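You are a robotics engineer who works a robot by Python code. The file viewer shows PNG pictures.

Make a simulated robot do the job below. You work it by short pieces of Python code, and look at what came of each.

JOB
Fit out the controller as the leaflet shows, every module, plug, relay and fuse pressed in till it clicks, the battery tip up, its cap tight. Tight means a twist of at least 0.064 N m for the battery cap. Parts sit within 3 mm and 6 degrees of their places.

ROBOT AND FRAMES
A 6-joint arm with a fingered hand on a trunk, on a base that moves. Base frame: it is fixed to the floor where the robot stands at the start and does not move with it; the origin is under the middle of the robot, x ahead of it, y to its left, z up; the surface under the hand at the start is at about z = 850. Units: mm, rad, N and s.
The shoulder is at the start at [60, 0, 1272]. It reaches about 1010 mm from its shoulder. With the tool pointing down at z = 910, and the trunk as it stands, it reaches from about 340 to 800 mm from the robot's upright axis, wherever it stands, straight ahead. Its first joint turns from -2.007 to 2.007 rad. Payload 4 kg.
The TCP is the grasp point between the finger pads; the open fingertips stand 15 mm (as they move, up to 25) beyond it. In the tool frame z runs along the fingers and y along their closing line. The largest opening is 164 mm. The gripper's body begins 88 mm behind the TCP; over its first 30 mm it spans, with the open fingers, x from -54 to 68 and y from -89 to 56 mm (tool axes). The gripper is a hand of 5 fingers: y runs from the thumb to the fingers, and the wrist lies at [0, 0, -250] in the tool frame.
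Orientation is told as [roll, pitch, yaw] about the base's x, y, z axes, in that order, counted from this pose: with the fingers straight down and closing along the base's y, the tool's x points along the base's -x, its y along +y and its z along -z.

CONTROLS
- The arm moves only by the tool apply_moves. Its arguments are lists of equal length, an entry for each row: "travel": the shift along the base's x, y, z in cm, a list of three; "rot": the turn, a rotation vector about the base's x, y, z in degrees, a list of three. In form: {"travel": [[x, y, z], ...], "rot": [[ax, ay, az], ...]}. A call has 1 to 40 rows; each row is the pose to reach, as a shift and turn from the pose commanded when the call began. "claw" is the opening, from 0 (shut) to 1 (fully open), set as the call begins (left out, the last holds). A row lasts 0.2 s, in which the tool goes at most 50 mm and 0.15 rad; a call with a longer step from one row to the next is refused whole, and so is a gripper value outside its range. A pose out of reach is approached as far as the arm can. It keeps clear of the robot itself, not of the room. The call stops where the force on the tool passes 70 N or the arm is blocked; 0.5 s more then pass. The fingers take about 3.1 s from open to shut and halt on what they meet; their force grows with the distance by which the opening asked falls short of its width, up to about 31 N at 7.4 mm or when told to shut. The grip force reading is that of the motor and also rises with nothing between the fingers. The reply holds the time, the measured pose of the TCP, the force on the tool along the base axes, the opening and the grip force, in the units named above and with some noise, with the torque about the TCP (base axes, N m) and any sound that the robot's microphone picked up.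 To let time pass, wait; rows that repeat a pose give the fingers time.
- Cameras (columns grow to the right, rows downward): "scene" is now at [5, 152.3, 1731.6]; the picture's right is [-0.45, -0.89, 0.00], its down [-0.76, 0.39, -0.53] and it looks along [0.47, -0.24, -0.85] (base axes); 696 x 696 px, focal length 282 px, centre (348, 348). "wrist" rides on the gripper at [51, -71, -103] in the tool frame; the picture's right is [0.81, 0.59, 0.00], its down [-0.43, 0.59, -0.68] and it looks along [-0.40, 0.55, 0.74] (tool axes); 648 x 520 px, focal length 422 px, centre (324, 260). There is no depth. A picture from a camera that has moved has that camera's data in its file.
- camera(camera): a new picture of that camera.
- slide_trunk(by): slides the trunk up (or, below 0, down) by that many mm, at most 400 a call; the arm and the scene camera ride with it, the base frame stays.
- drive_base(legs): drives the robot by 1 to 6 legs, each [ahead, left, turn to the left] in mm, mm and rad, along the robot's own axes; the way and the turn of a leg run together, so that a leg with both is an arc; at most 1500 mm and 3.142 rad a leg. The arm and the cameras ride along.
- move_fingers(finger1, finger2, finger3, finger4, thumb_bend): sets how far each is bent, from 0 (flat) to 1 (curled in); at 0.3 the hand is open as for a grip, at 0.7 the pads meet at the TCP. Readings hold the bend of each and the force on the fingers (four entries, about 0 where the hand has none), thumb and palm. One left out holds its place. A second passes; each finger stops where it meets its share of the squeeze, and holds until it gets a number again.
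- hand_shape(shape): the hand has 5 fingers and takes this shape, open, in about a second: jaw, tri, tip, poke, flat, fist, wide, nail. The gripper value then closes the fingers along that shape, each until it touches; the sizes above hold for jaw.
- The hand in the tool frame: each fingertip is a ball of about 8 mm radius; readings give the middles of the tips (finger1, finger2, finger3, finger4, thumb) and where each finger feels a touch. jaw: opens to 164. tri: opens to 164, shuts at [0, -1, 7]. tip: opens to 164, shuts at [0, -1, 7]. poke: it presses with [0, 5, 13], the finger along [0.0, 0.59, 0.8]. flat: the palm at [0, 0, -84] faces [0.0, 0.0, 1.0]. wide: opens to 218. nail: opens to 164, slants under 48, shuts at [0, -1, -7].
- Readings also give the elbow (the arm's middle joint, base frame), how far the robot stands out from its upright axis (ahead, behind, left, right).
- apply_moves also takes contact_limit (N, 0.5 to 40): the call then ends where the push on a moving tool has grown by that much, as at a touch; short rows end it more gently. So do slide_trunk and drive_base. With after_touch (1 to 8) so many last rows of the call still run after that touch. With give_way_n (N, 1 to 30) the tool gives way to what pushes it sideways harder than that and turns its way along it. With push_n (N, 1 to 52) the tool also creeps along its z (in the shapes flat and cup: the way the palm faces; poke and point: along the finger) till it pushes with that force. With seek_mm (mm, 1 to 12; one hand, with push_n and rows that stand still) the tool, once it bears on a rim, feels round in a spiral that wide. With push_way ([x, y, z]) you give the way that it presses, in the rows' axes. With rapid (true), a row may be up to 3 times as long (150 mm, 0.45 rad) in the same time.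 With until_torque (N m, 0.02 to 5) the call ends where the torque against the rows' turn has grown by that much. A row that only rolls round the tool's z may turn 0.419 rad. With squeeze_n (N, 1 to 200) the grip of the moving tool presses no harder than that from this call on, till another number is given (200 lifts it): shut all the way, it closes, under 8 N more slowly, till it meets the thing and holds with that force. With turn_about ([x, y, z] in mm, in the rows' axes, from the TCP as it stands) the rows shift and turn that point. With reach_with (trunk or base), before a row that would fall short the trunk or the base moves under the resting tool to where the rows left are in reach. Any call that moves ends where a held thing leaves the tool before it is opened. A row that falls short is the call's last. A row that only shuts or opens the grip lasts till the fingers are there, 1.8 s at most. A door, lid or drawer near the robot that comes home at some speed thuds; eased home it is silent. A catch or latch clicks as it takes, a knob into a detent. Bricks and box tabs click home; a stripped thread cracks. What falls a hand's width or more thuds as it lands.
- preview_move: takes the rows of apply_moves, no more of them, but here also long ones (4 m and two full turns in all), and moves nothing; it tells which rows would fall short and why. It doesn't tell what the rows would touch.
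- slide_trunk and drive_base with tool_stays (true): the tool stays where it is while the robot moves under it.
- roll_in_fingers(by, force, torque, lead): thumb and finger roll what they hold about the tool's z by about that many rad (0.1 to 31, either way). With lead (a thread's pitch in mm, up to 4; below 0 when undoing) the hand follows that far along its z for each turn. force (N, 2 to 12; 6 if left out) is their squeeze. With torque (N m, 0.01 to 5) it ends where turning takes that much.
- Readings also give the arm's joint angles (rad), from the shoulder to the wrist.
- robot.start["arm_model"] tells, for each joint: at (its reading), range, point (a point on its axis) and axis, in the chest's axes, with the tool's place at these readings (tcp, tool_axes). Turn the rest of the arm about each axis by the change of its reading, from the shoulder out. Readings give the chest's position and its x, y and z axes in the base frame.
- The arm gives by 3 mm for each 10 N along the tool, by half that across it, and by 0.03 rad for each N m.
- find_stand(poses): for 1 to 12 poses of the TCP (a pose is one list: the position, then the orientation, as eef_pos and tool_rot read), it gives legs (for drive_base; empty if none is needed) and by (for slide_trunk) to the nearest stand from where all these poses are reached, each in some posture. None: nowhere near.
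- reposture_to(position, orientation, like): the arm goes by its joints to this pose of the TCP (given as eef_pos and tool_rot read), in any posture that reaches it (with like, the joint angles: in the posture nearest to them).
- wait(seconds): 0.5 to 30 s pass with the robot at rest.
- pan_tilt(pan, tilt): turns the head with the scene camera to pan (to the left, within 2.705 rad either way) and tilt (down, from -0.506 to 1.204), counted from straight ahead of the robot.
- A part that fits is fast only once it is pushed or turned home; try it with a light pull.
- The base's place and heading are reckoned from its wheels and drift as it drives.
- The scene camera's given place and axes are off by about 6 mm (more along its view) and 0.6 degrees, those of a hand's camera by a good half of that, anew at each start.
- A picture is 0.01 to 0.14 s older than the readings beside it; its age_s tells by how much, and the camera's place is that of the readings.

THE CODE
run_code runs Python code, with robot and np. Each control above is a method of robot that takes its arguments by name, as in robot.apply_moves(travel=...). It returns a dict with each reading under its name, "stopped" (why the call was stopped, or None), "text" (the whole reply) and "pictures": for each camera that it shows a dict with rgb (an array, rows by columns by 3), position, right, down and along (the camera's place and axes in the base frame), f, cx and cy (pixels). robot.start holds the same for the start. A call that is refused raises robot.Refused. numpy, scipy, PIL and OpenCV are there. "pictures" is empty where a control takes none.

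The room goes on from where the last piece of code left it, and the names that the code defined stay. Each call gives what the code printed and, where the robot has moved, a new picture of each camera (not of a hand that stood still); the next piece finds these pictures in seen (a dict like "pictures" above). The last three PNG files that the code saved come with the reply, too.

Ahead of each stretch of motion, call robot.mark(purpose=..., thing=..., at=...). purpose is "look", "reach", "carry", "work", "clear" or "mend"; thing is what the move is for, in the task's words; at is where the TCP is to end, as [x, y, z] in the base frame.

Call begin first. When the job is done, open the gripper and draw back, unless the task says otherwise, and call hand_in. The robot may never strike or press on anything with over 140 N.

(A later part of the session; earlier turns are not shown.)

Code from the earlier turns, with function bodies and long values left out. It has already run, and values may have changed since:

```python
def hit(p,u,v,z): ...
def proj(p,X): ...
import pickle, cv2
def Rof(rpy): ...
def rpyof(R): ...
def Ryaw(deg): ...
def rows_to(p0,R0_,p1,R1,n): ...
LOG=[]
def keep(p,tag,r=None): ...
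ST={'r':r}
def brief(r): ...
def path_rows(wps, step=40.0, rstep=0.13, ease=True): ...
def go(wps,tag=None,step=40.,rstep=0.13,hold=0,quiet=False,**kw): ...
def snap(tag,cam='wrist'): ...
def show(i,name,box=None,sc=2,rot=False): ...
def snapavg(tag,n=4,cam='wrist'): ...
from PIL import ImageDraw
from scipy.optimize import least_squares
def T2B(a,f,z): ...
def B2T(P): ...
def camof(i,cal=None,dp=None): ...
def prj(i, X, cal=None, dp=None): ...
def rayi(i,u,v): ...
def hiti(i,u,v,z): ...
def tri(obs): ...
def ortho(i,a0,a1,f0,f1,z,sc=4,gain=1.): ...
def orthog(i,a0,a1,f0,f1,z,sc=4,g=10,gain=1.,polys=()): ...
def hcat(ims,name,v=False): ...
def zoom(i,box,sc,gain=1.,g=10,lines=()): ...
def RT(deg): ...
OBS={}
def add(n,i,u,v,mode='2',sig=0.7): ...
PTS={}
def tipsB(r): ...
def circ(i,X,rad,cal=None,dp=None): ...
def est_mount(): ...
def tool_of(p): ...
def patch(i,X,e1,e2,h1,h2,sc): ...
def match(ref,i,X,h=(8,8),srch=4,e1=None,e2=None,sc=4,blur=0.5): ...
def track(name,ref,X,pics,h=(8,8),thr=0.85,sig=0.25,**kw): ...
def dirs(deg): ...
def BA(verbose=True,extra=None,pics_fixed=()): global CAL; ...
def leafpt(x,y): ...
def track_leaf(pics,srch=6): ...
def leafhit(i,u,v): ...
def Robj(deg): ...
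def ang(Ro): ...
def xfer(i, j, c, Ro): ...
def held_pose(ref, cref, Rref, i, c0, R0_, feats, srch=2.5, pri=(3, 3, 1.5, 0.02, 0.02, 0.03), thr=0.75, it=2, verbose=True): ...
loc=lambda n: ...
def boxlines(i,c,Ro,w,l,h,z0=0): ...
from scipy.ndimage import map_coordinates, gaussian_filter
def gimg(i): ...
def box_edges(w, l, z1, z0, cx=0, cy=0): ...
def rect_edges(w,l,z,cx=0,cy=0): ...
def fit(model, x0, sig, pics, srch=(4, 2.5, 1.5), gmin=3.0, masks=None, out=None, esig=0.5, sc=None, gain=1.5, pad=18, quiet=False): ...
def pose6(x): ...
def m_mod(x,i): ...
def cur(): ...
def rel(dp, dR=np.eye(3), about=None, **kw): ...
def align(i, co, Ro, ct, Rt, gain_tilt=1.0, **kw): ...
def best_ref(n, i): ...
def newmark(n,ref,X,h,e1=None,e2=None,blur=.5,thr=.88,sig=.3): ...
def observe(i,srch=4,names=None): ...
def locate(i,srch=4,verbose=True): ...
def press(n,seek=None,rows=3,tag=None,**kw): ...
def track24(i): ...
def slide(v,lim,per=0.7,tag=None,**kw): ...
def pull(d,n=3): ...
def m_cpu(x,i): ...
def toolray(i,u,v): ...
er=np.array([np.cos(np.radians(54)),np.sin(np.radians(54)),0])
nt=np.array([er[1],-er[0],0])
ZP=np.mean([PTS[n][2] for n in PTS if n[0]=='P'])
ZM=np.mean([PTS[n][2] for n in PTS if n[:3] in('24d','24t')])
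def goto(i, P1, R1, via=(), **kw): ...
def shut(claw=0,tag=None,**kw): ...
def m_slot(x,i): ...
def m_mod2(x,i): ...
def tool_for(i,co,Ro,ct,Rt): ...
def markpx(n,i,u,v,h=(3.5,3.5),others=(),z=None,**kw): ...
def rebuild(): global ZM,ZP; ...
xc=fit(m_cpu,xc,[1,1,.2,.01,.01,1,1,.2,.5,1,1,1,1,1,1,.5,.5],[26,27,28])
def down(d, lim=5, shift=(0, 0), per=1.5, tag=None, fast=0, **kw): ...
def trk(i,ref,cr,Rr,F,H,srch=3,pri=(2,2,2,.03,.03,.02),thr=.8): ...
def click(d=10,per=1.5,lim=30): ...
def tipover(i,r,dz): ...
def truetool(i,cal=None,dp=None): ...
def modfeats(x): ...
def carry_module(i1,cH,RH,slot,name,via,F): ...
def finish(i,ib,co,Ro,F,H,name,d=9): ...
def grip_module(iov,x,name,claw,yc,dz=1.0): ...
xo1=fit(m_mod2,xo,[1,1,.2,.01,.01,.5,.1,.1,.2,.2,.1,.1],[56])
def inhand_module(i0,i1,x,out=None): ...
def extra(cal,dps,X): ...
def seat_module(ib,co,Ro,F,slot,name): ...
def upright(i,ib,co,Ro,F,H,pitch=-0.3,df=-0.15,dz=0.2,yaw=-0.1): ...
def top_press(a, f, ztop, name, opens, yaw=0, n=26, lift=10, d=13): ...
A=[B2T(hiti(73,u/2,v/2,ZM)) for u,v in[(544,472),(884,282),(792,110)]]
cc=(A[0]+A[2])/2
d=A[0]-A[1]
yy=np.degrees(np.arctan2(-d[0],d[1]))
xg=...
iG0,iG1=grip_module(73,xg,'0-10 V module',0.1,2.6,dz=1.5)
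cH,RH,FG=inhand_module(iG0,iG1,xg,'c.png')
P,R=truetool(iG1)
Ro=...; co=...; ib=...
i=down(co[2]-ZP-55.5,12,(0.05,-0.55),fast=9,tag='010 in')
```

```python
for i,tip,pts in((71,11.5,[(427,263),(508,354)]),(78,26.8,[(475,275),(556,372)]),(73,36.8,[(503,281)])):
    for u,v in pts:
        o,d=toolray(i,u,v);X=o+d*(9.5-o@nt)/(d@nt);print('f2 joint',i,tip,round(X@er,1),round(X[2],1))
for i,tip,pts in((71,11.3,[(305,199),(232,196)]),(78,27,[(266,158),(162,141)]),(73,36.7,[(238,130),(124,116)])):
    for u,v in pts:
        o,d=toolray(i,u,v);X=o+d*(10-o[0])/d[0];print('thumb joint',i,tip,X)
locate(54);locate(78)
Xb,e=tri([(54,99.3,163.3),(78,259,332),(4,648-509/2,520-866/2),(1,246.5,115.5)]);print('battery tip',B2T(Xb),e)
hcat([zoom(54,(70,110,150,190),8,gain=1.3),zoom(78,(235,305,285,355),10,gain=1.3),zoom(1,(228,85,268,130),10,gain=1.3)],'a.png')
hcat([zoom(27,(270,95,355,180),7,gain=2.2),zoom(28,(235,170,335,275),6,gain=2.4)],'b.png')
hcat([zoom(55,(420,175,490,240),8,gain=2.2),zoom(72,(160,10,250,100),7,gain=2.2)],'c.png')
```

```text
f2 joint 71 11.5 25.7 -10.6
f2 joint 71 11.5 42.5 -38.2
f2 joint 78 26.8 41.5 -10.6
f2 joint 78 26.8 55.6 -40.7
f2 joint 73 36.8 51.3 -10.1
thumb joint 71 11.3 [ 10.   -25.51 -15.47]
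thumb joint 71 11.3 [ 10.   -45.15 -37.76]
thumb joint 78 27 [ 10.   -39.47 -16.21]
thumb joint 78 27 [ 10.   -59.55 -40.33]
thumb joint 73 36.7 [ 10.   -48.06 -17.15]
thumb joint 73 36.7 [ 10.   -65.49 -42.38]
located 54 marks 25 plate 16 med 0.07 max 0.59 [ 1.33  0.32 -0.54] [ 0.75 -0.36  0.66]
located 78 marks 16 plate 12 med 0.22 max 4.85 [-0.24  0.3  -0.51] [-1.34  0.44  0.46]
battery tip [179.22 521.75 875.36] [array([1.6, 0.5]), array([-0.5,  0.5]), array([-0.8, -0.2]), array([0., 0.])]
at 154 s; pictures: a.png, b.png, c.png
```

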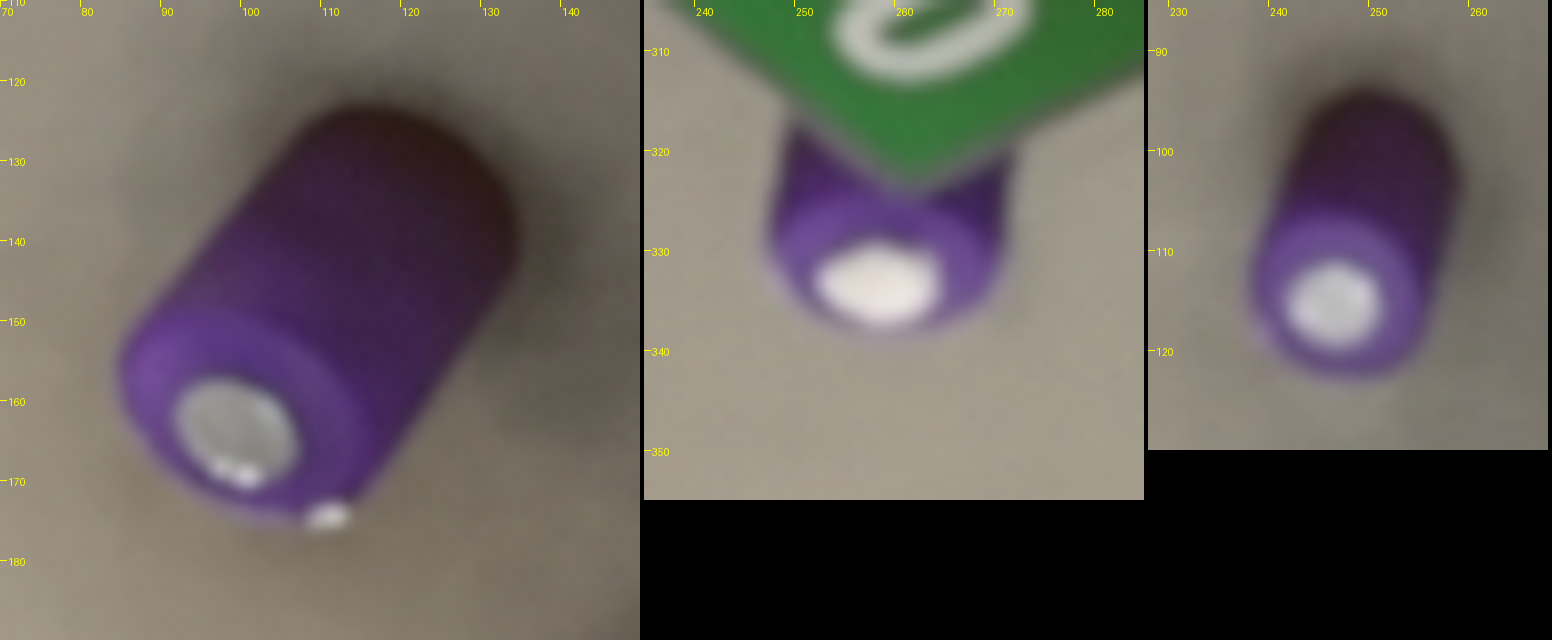

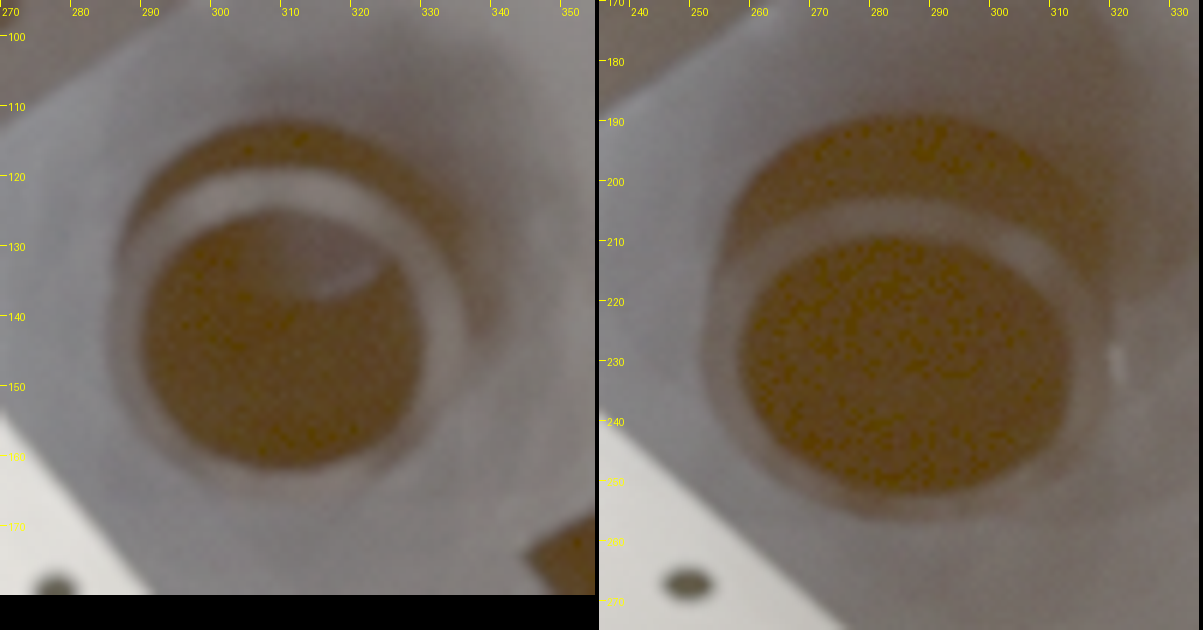

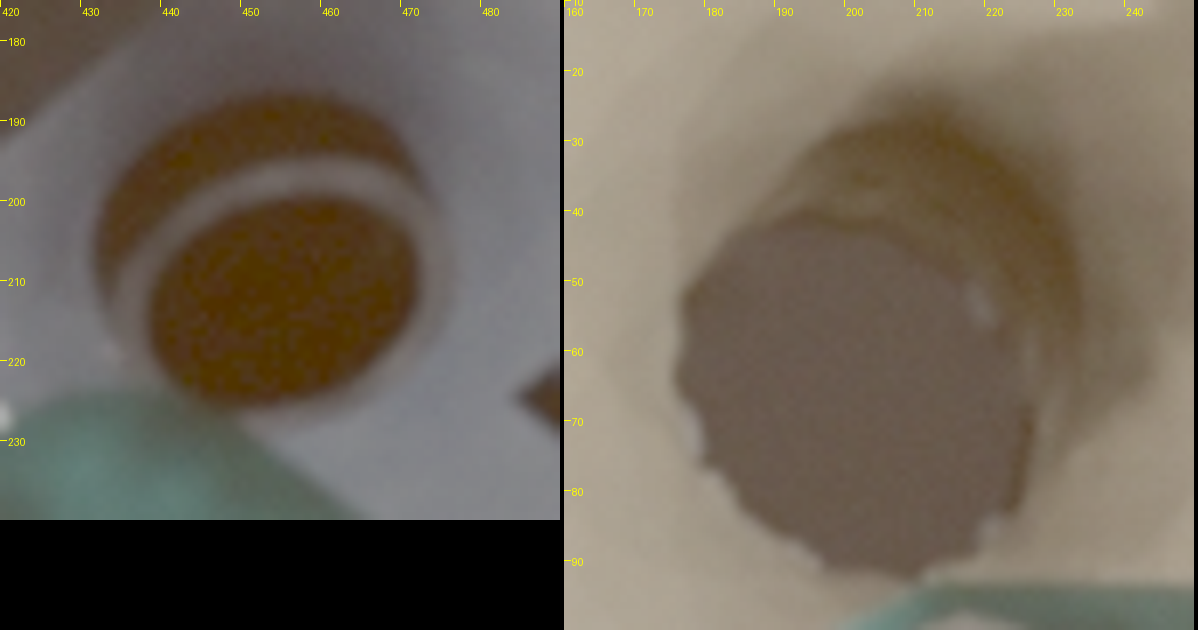

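```python
def fit(model,x0,sig,pics,srch=(4,2.5,1.5),gmin=3.,masks=None,out=None,esig=0.5,sc=None,gain=1.5,pad=18,quiet=False):
    x0=np.array(x0,float);sig=np.array(sig,float);x=x0.copy()
    def vis(c,Ro,e,o):
        A,B=c+Ro@e[0],c+Ro@e[1];v=o-(A+B)/2;v/=np.linalg.norm(v)
        return (max((Ro@np.array(n))@v for n in e[2])>=0.03) if e[2] else True
    for sr in srch:
        D=[]
        for i in pics:
            c,Ro,E=model(x,i);o=camof(i)[0];G=gimg(i);HM=handmask(i)
            for k,e in enumerate(E):
                if not vis(c,Ro,e,o): continue
                A,B=c+Ro@e[0],c+Ro@e[1];ua,ub=prj(i,A),prj(i,B);L=np.linalg.norm(ub-ua)
                if L<1: continue
                ts=np.linspace(2.5/L,1-2.5/L,max(2,int(L/3))) if L>=8 else np.array([.5]);U=prj(i,A+ts[:,None]*(B-A));t=(ub-ua)/L;n=np.array([-t[1],t[0]])
                ds=np.arange(-sr-.5,sr+.51,.25)
                for tt,u in zip(ts,U):
                    if not(3<u[0]<645 and 3<u[1]<517): continue
                    if HM is not None and HM[int(u[1]),int(u[0])]: continue
                    if masks and any(b_[0]<u[0]<b_[2] and b_[1]<u[1]<b_[3] for b_ in masks.get(i,())): continue
                    Q=u[None,None]+ds[:,None,None]*n+np.array([-1.2,0,1.2])[None,:,None]*t-.5
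                    pr=np.stack([map_coordinates(G[...,ch],[Q[...,1],Q[...,0]],order=1,mode='nearest').mean(1) for ch in range(3)],1)
                    g=np.linalg.norm(pr[4:]-pr[:-4],axis=1);dd=ds[2:-2];j=g.argmax()
                    if g[j]<gmin or j in(0,len(g)-1): continue
                    den=g[j-1]-2*g[j]+g[j+1];off=dd[j]+(.125*(g[j-1]-g[j+1])/den if den<0 else 0)
                    D.append((i,k,tt,*(u+off*n),*n))
        D=np.array(D)
        if len(D)==0: print('no edges');return x
        def f(y):
            xx=x0+y*sig;out_=[]
            for i in pics:
                d=D[D[:,0]==i]
                if not len(d): continue
                c,Ro,E=model(xx,i);A=np.array([e[0] for e in E])[d[:,1].astype(int)];B=np.array([e[1] for e in E])[d[:,1].astype(int)]
                U=prj(i,c+(A+d[:,2:3]*(B-A))@Ro.T);out_.append(((U-d[:,3:5])*d[:,5:7]).sum(1))
            return np.concatenate(out_)
        def fr(y):
            e=f(y)/max(esig,sr/3);return np.concatenate([np.sign(e)*np.sqrt(np.log1p(e*e))*0.6*max(1,sr/2),y])
        so=least_squares(fr,(x-x0)/sig);x=x0+so.x*sig
    e=f(so.x);sd=np.sqrt(np.diag(np.linalg.inv(so.jac.T@so.jac)))*sig
    if not quiet: print('fit',x,'sd',sd[:6],'n',len(e),'in %.2f'%(np.abs(e)<1).mean())
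    if out is not None:
        ims=[]
        for i in pics:
            c,Ro,E=model(x,i);o=camof(i)[0];Ls=[[prj(i,c+Ro@e[0]),prj(i,c+Ro@e[1])] for e in E if vis(c,Ro,e,o)]
            U=np.array(Ls).reshape(-1,2);box=(int(max(0,U[:,0].min()-pad)),int(max(0,U[:,1].min()-pad)),int(min(648,U[:,0].max()+pad)),int(min(520,U[:,1].max()+pad)))
            if box[2]<=box[0] or box[3]<=box[1]: continue
            s_=sc or min(9,(1400/min(len(pics),3))/(box[2]-box[0]),(700 if len(pics)<4 else 480)/(box[3]-box[1]))
            im=zoom(i,box,s_,gain=gain,g=20);d=ImageDraw.Draw(im);d.text((im.width-30,im.height-14),str(i),fill=(0,255,255))
            for a,b in Ls:
                n=max(2,int(np.linalg.norm(a-b)*s_/7))
                for t in np.linspace(0,1,n): q=(a+(b-a)*t-box[:2])*s_;d.rectangle([q[0]-.5,q[1]-.5,q[0]+.5,q[1]+.5],fill=(255,0,255))
            ims.append(im)
        im=hcat([hcat(ims[k:k+3],None) for k in range(0,len(ims),3)],out or None,v=True)
        if out=='': return x,im
    return x
_HM={}
def handmask(i):
    # the green of the fingers
    if LOG[i].get('nomask'): return None
    if i not in _HM:
        a=gaussian_filter(LOG[i]['rgb'].astype(float),(1,1,0));r_,g_,b_=a[...,0],a[...,1],a[...,2]
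        m=(g_>r_*1.25+2)&(b_>g_*0.68)&(b_<g_*1.08)
        _HM[i]=cv2.dilate(cv2.morphologyEx(m.astype(np.uint8),cv2.MORPH_OPEN,np.ones((5,5),np.uint8)),np.ones((7,7),np.uint8))>0
    return _HM[i]
def circ_edges(r,z,n=24,side=False,cx=0,cy=0):
    t=np.linspace(0,2*np.pi,n+1);P=np.stack([cx+r*np.cos(t),cy+r*np.sin(t),z+0*t],1);tm=(t[1:]+t[:-1])/2
    return [(P[k],P[k+1],[(np.cos(tm[k]),np.sin(tm[k]),0)] if side else [(0,0,1)]) for k in range(n)]
def cyl_sides(i,c,Ro,r,z1,z0):
    o=(camof(i)[0]-c)@Ro;az=np.arctan2(o[1],o[0]);d=np.arccos(min(1,r/np.hypot(o[0],o[1])))
    return [(np.array([r*np.cos(a),r*np.sin(a),z0]),np.array([r*np.cos(a),r*np.sin(a),z1]),None) for a in(az-d,az+d)]
def m_cyl(x,i):
    c,Ro=pose6(x);r,h=x[6:8];return c,Ro,circ_edges(r,0)+circ_edges(r,-h,side=True)+cyl_sides(i,c,Ro,r,0,-h)
def m_neck(x,i):
    c,Ro=pose6(x);r,h,ri=x[6:9];return c,Ro,circ_edges(r,0)+circ_edges(r,-h,side=True)+circ_edges(ri,0)
for i in(53,55,56,71,72,35,36):locate(i,verbose=False)
ZT=ZM-62.9;print('table',ZT)
xb=fit(m_cyl,[179.2,521.7,874,0,0,0,6.5,24],[1,1,1,.01,.01,.01,1,1],[1,4,53,54,78],out='a.png',pad=8,masks={78:[(240,300,290,327)]})
xc=fit(m_cpu,[xc[0],xc[1],ZM]+list(xc[3:]),[1,1,.2,.01,.01,1,1,.2,.5,1,1,1,1,1,1,.5,.5],[26,27,28]);cC,RC=pose6(xc)
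c0=cC+RC@[11.6,3.5,6]
xn=fit(m_neck,list(B2T(c0))+[0,0,0,9.6,6,7.7],[2,2,2,.01,.01,.01,1,2,1],[27,28],out='b.png',pad=8,gain=2.2,gmin=2,srch=(7,4,2,1.5));print('neck in CPU',(pose6(xn)[0]-cC)@RC)
print(B2T(hiti(72,201,67,868)))
xk=fit(m_cyl,list(B2T(hiti(72,201,67,868)))+[0,0,0,12.5,18],[2,2,3,.01,.01,.01,1,3],[72],out='c.png',pad=8,gain=2.2)
```

```text
table 850.2126736823619
fit [179.64 521.19 874.19  -0.     0.    -0.     6.92  23.58] sd [0.06 0.17 0.28 0.01 0.01 0.01] n 168 in 0.87
fit [-204.71  374.51  913.06    0.      0.01  -14.44   54.78   87.78   55.38   11.62  -27.78   18.41   10.44  -16.1   -15.87   12.3    36.01] sd [0.05 0.06 0.09 0.01 0.01 0.04] n 951 in 0.83
fit [-192.26  375.36  918.87   -0.     -0.      0.      8.93    6.62    8.91] sd [0.19 0.23 0.4  0.01 0.01 0.01] n 98 in 0.89
neck in CPU [11.85  3.92  5.82]
[357.76 447.31 868.  ]
fit [357.12 447.04 868.2    0.     0.    -0.    13.02  22.53] sd [0.49 0.96 2.49 0.01 0.01 0.01] n 38 in 0.89
at 154 s; pictures: a.png, b.png, c.png
```

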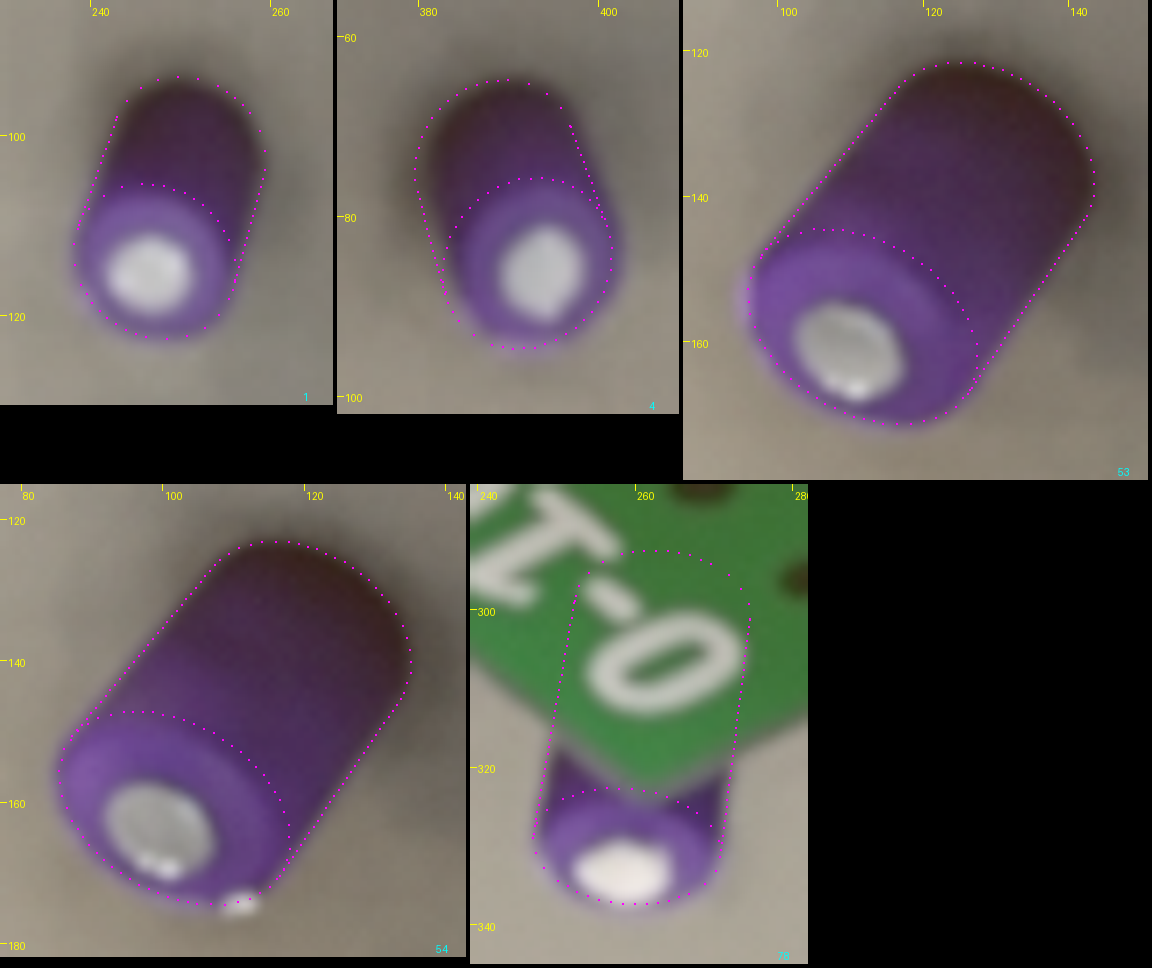

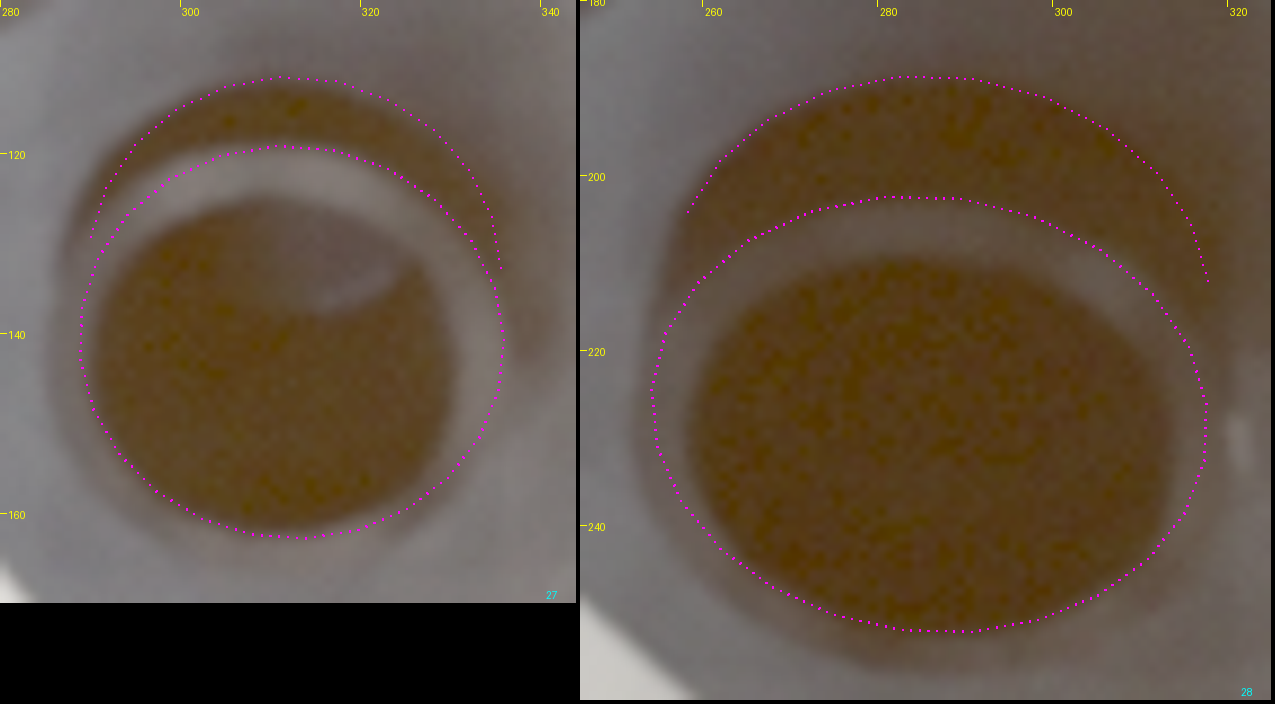

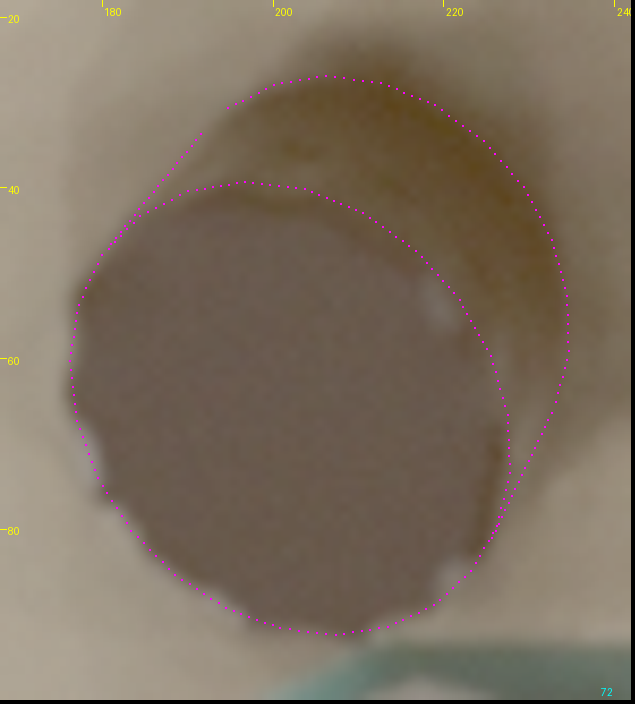

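```python
robot.mark(purpose='clear',thing='0-10 V module',at=list(T2B(248,422,965)))
r=robot.move_fingers(finger2=0.595,finger3=0.595,thumb_bend=0.565);ST['r']=r;brief(r)
P,R=cur();go([(P+T2B(2,0,22),R)],step=12,quiet=True)
robot.mark(purpose='reach',thing='battery',at=list(T2B(179.6,521.2,875)))
P,R=cur()
ia=go([(T2B(243,440,975),RT(-40)),(T2B(215,490,980),RT(-150))],'to battery a',claw=0.14,rstep=0.14,squeeze_n=10)
ib=go([(T2B(185,521,975),RT(-235)),(T2B(179.6,522,935),RT(-266))],'over battery',rstep=0.14,hold=1)
locate(ia);locate(ib);show(ia,'a.png');show(ib,'b.png')
```

```text
t: 155.2 | eef_pos: [317.0, -372.9, 930.0] | tool_rot: [-0.003, -0.008, -0.345] | contact_force: [0.1, -2.5, 4.0] | mean force: [-0.4, -1.18, 1.1] | ft_torque: [0.17, -0.04, 0.03] | grip_width: 97.7 | grasp_force: 2.1 | bend: [0.0, 0.57, 0.57, 0.05, 0.55] | finger forces: [0.1, 2.8, 1.5, 0.0, 0.0, 0.0] | fingertips: [[111.7, -35.4, -10.5], [19.1, 28.4, 6.2], [-20.5, 28.6, 5.7], [-111.1, -36.3, -10.5], [0.5, -35.2, 5.5]] | touch: [-, [25.3, 41.8, 2.7], [-25.4, 42.4, 3.0], -, -]
STOPPED stopped in row 3: the held thing left the tool; the commanded pose is now the measured one
t: 160.5 | eef_pos: [391.5, -363.0, 979.0] | tool_rot: [-0.001, -0.004, -2.954] | contact_force: [-0.4, 0.1, -0.1] | ft_torque: [0.01, 0.02, -0.03] | grip_width: 22.7 | grasp_force: 0.0 | bend: [0.0, 0.64, 0.64, 0.0, 0.64] | finger forces: [0.0, 0.1, 0.1, 0.0, 0.1, 0.0] | fingertips: [[113.3, -36.7, -11.2], [12.4, 15.7, 7.0], [-11.4, 15.3, 7.1], [-111.0, -36.9, -10.5], [-0.3, -19.6, 6.3]] | joints allow a turn about the tool's z of: [2.269, -3.665]
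pic 80 to battery a
t: 164.1 | eef_pos: [430.9, -342.7, 933.3] | tool_rot: [0.004, 0.0, 1.305] | contact_force: [-0.6, 0.3, 0.1] | ft_torque: [0.01, -0.04, -0.02] | grip_width: 22.7 | grasp_force: 0.1 | bend: [0.0, 0.64, 0.64, 0.0, 0.64] | finger forces: [0.0, 0.0, 0.0, 0.1, 0.0, 0.1] | fingertips: [[113.3, -36.7, -11.2], [12.4, 15.7, 7.0], [-11.4, 15.3, 7.1], [-111.0, -36.9, -10.5], [-0.3, -19.6, 6.3]] | joints allow a turn about the tool's z of: [0.175, -5.76]
pic 81 over battery
located 80 marks 1 plate 1 med 0.06 max 0.06 [ 0.2  -0.39 -0.24] [ 0.06 -0.94  0.79]
located 81 marks 1 plate 1 med 0.75 max 0.75 [ 0.38 -0.99  0.28] [-1.84  0.63  1.64]
at 164 s; pictures: scene, wrist, a.png, b.png
```

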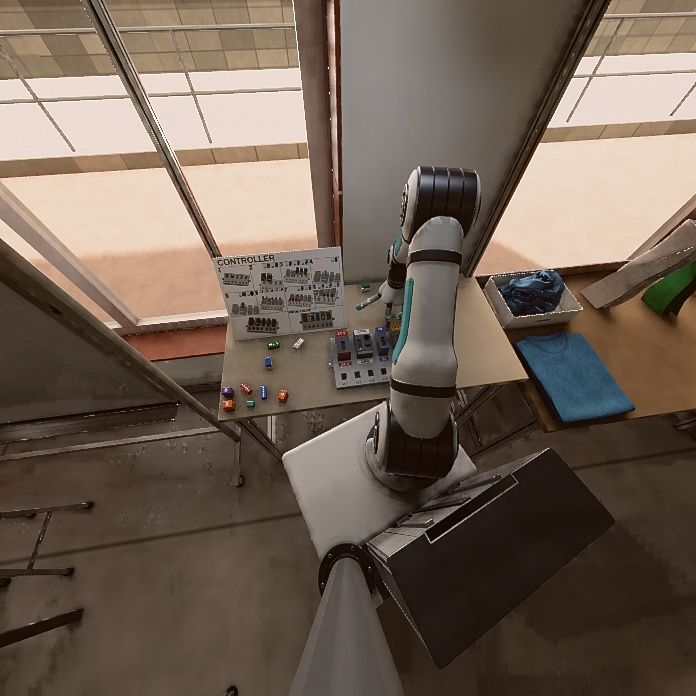

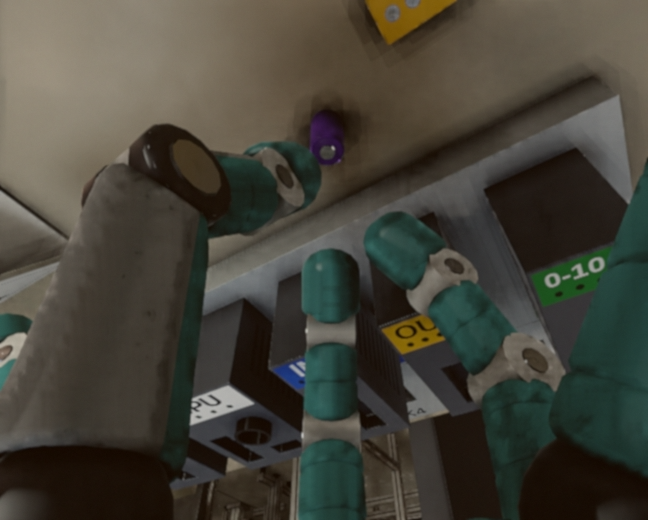

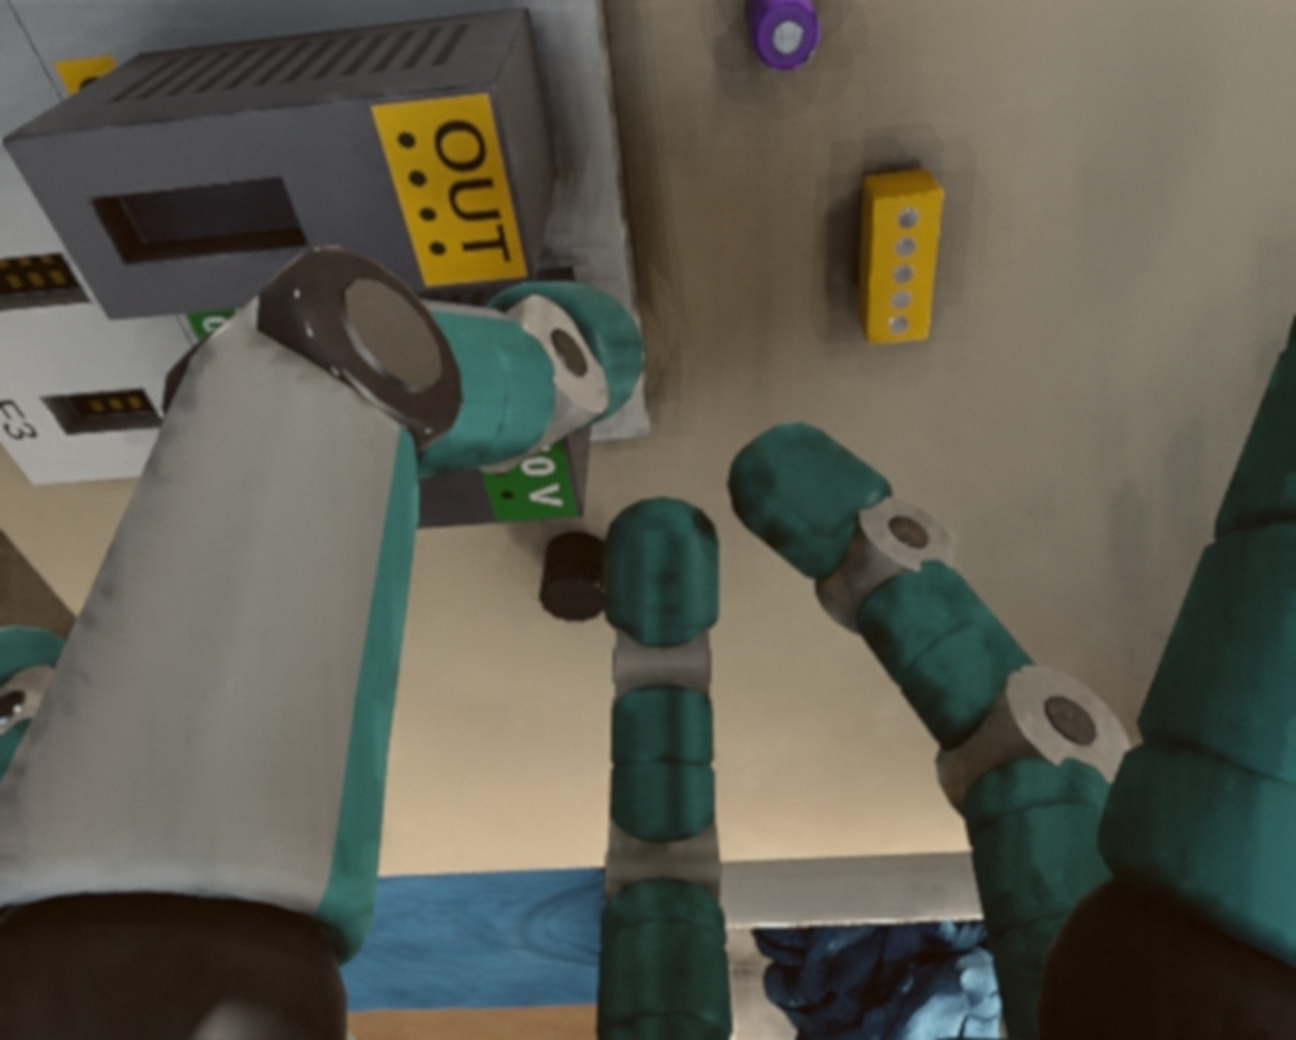

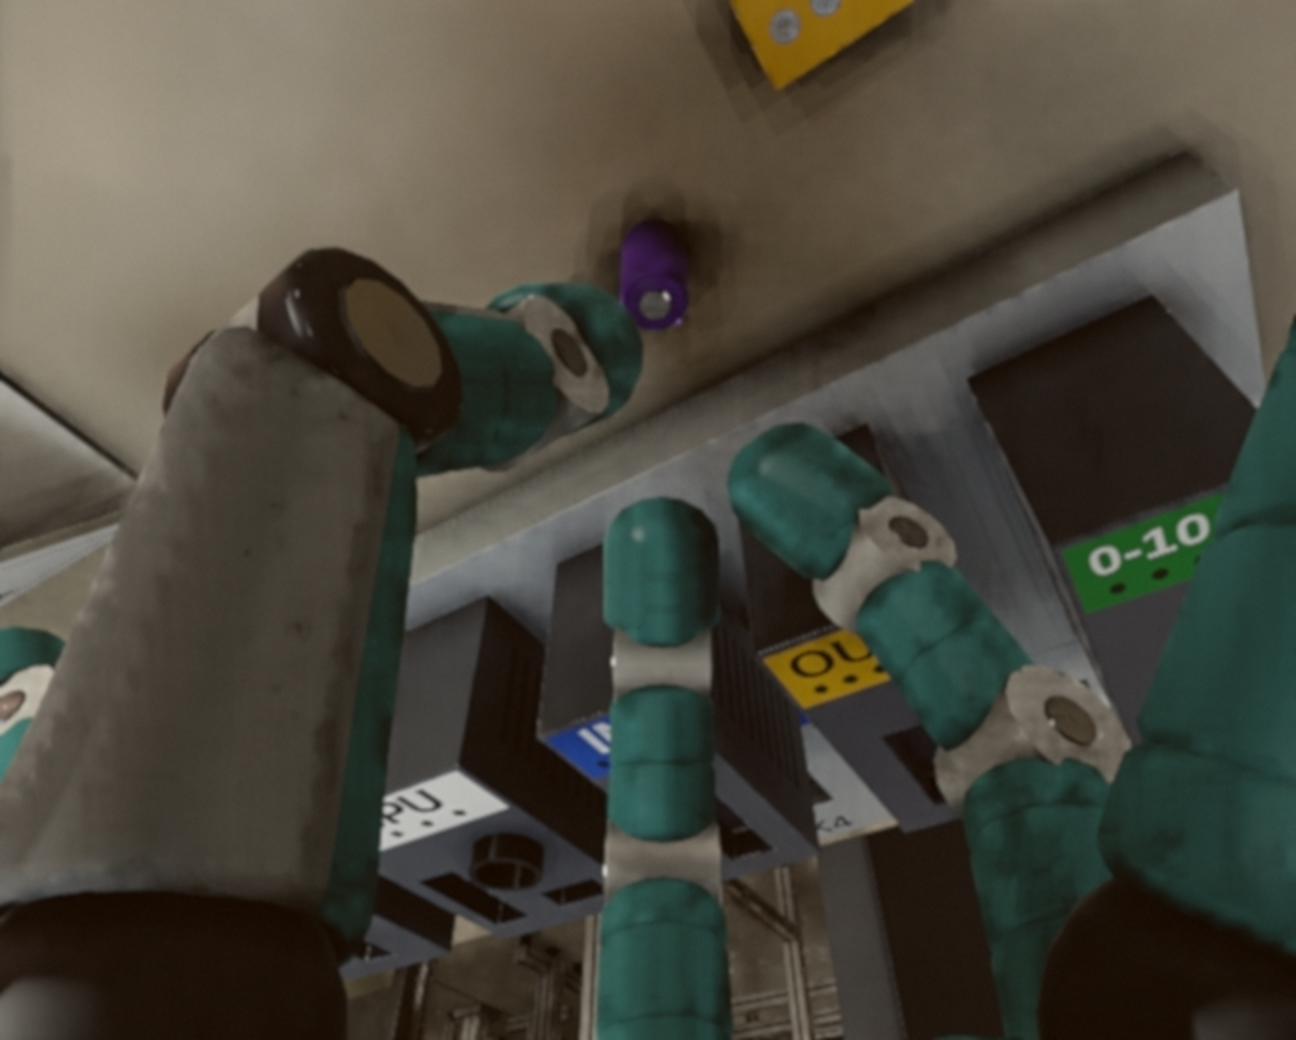

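```python
add('bat',81,655,304);add('bat',80,787,37);add('bat',54,99.3,163.3,'1');add('bat',53,109.7,160.8,'1');add('bat',78,258.5,333.5,'1')
add('plateBR',81,1238,191);add('plateBR',80,650,437);add('plateBR',72,645,314)
for k,a in enumerate([(898,324),(901,300),(903,274),(905,246),(908,217)]): add('y%d'%k,80,*a)
for k,a in enumerate([(681,513),(701,517),(721,521),(741,524),(761,527)]): add('y%d'%k,72,*a)
for k,a in enumerate([(39,164),(54.5,175),(70,186),(85.5,197),(98,208)]): 
    if k<4: add('y%d'%k,71,*a,'1',1.)
add('y4',81,785,26);del OBS['y4'][81];add('y4',81,785,26)
add('y0',73,1099,31);add('y1',73,1137,6)
rebuild()
for n in('bat','plateBR','y0','y2','y4'): print(n,B2T(PTS[n]),{i:np.round(prj(i,PTS[n])-OBS[n][i][:2],1).tolist() for i in OBS[n]})
xb=fit(m_cyl,xb,[1,1,.3,.01,.01,.01,.1,.3],[81],out='a.png',pad=8)
P,R=truetool(81);print(B2T(P))
```

```text
cal [-2.39, -0.27, 5.16] [0.6, 1.0, -1.1, 0.2, -0.5] sd [0.26, 0.23, 0.26, 0.79, 0.8, 0.69, 1.06, 0.43] chi2 837 3081 extra [ 0.15 -0.23 -0.14  0.02 -0.16  0.   -0.22  0.18 -0.2   0.18  0.02  0.74]
ZP,ZM 871.8529079683141 913.3605529802046
bat [179.73 521.36 876.85] {4: [-0.1, -0.5], 1: [0.2, -0.2], 3: [0.2, 1.4], 81: [-0.4, -0.3], 80: [0.0, 0.3], 54: [0.0, 0.3], 53: [-0.3, -0.2], 78: [0.2, -0.2]}
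plateBR [285.86 480.45 871.83] {4: [0.6, -0.7], 3: [-0.4, -0.7], 60: [-0.7, 0.8], 81: [-0.1, 0.3], 80: [-1.0, -0.5], 72: [-1.2, 0.0]}
y0 [254.06 552.59 873.06] {1: [0.6, 0.0], 4: [-0.4, 0.1], 80: [0.2, 0.1], 72: [-0.3, 0.2], 71: [0.5, -0.3], 73: [0.1, 0.1]}
y2 [239.17 552.32 873.1 ] {1: [0.3, 0.1], 4: [-0.3, 0.4], 80: [-0.0, -0.0], 72: [-0.1, -0.2], 71: [-0.1, 0.2]}
y4 [223.94 551.97 873.14] {1: [0.7, -0.3], 4: [0.1, 0.2], 80: [-0.2, 0.2], 72: [0.3, 0.3], 81: [-0.1, -0.2]}
fit [179.45 520.94 874.24  -0.     0.    -0.     7.01  23.56] sd [0.14 0.19 0.29 0.01 0.01 0.01] n 36 in 0.92
[181.02 521.21 933.76]
at 164 s; pictures: a.png
```

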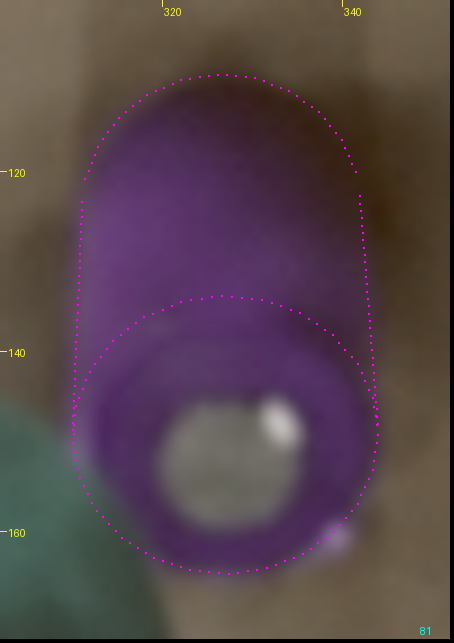

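```python
tgt=T2B(179.65,521.3,875.3);R=RT(-266)
goto(81,tgt+[0,0,30],R,step=20,quiet=True)
i=snap('bat mid');locate(i,verbose=False)
i=goto(i,tgt,R,step=5,contact_limit=4,tag='bat down');locate(i,verbose=False);iB0=i;print(B2T(truetool(i)[0]))
show(i,'a.png')
```

```text
pic 82 bat mid
t: 166.8 | eef_pos: [432.9, -339.7, 874.1] | tool_rot: [0.0, 0.002, 1.305] | contact_force: [0.2, -0.3, -0.2] | ft_torque: [0.01, 0.02, -0.03] | grip_width: 22.7 | grasp_force: 0.1 | bend: [0.0, 0.64, 0.64, 0.0, 0.64] | finger forces: [0.0, 0.0, 0.0, 0.1, 0.1, 0.0] | fingertips: [[113.3, -36.7, -11.2], [12.4, 15.7, 7.0], [-11.4, 15.3, 7.1], [-111.0, -36.9, -10.5], [-0.3, -19.6, 6.3]] | joints allow a turn about the tool's z of: [0.175, -5.76]
pic 83 bat down
[178.91 522.6  873.58]
at 167 s; pictures: scene, wrist, a.png
```

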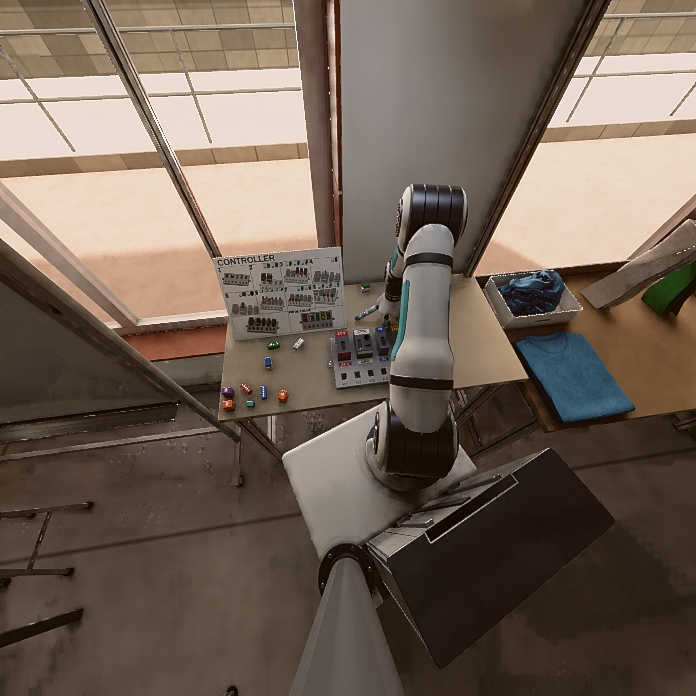

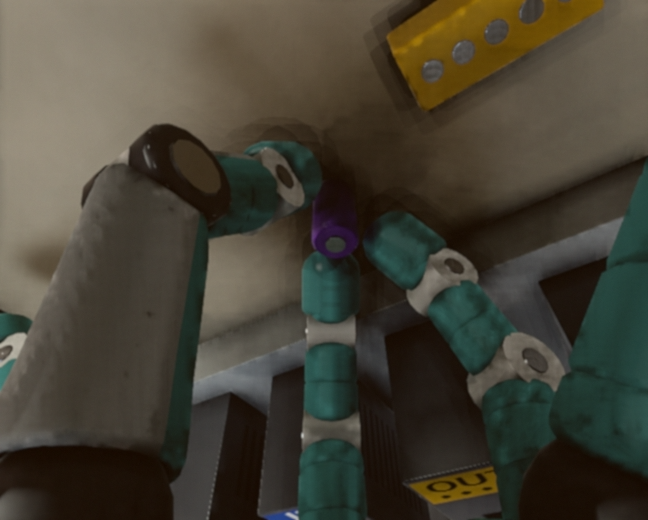

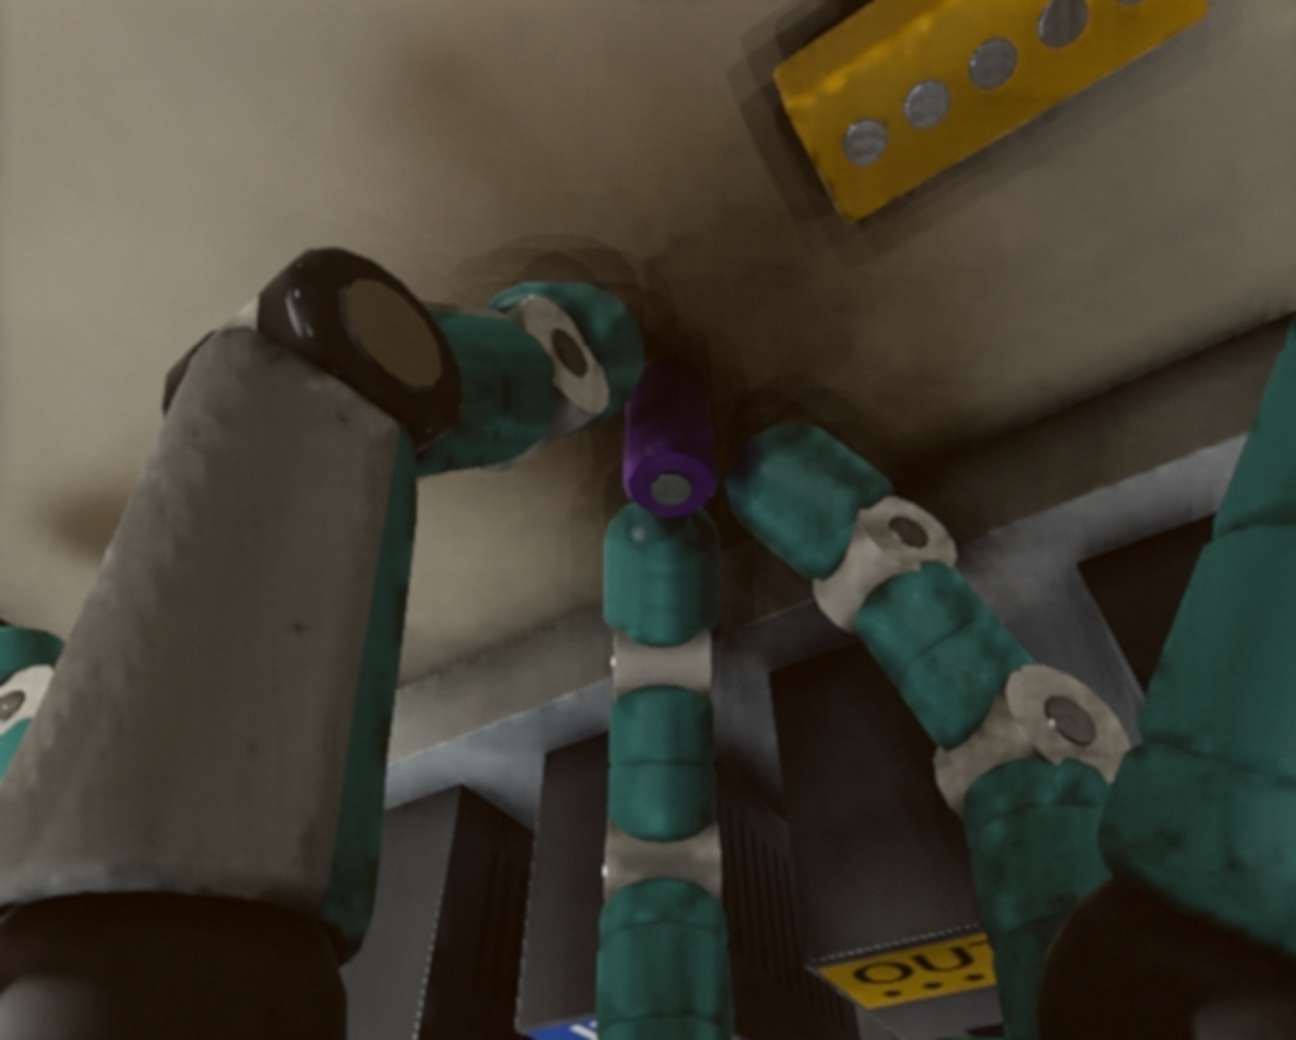

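```python
def pinch(b=0.72,tag=None):
    r=robot.move_fingers(finger2=b,finger3=b,thumb_bend=b);ST['r']=r;brief(r)
    if tag: i=snap(tag);return i
i=pinch(0.72,'bat held');LOG[i]['dp']=LOG[iB0]['dp'].copy();iB1=i
xb0=fit(m_cyl,xb,[1.5,1.5,1,.01,.01,.01,.05,.2],[iB0],pad=8,srch=(6,4,2.5,1.5),gmin=2)
hcat([zoom(iB0,(280,150,400,290),5,gain=1.8),zoom(iB1,(280,150,400,290),5,gain=1.8)],'a.png')
```

```text
t: 168.1 | eef_pos: [432.9, -340.0, 876.0] | tool_rot: [0.0, 0.002, 1.305] | contact_force: [1.5, 0.5, 3.0] | mean force: [0.25, -0.03, 0.48] | ft_torque: [0.0, 0.02, -0.01] | grip_width: 103.1 | grasp_force: 4.0 | bend: [0.0, 0.65, 0.66, 0.0, 0.7] | finger forces: [0.1, 2.0, 1.7, 0.0, 3.9, 0.1] | fingertips: [[113.3, -36.7, -11.2], [9.7, 13.0, 9.2], [-9.5, 12.3, 8.4], [-111.0, -36.9, -10.5], [0.2, -10.2, 8.0]] | touch: [-, [5.2, 9.2, 8.7], [-4.0, 8.0, 8.8], -, [1.8, -4.7, 7.7]]
pic 84 bat held
fit [180.5  523.85 875.75  -0.    -0.    -0.     7.09  23.61] sd [0.25 0.45 0.63 0.01 0.01 0.01] n 47 in 0.98
at 168 s; pictures: scene, wrist, a.png
```

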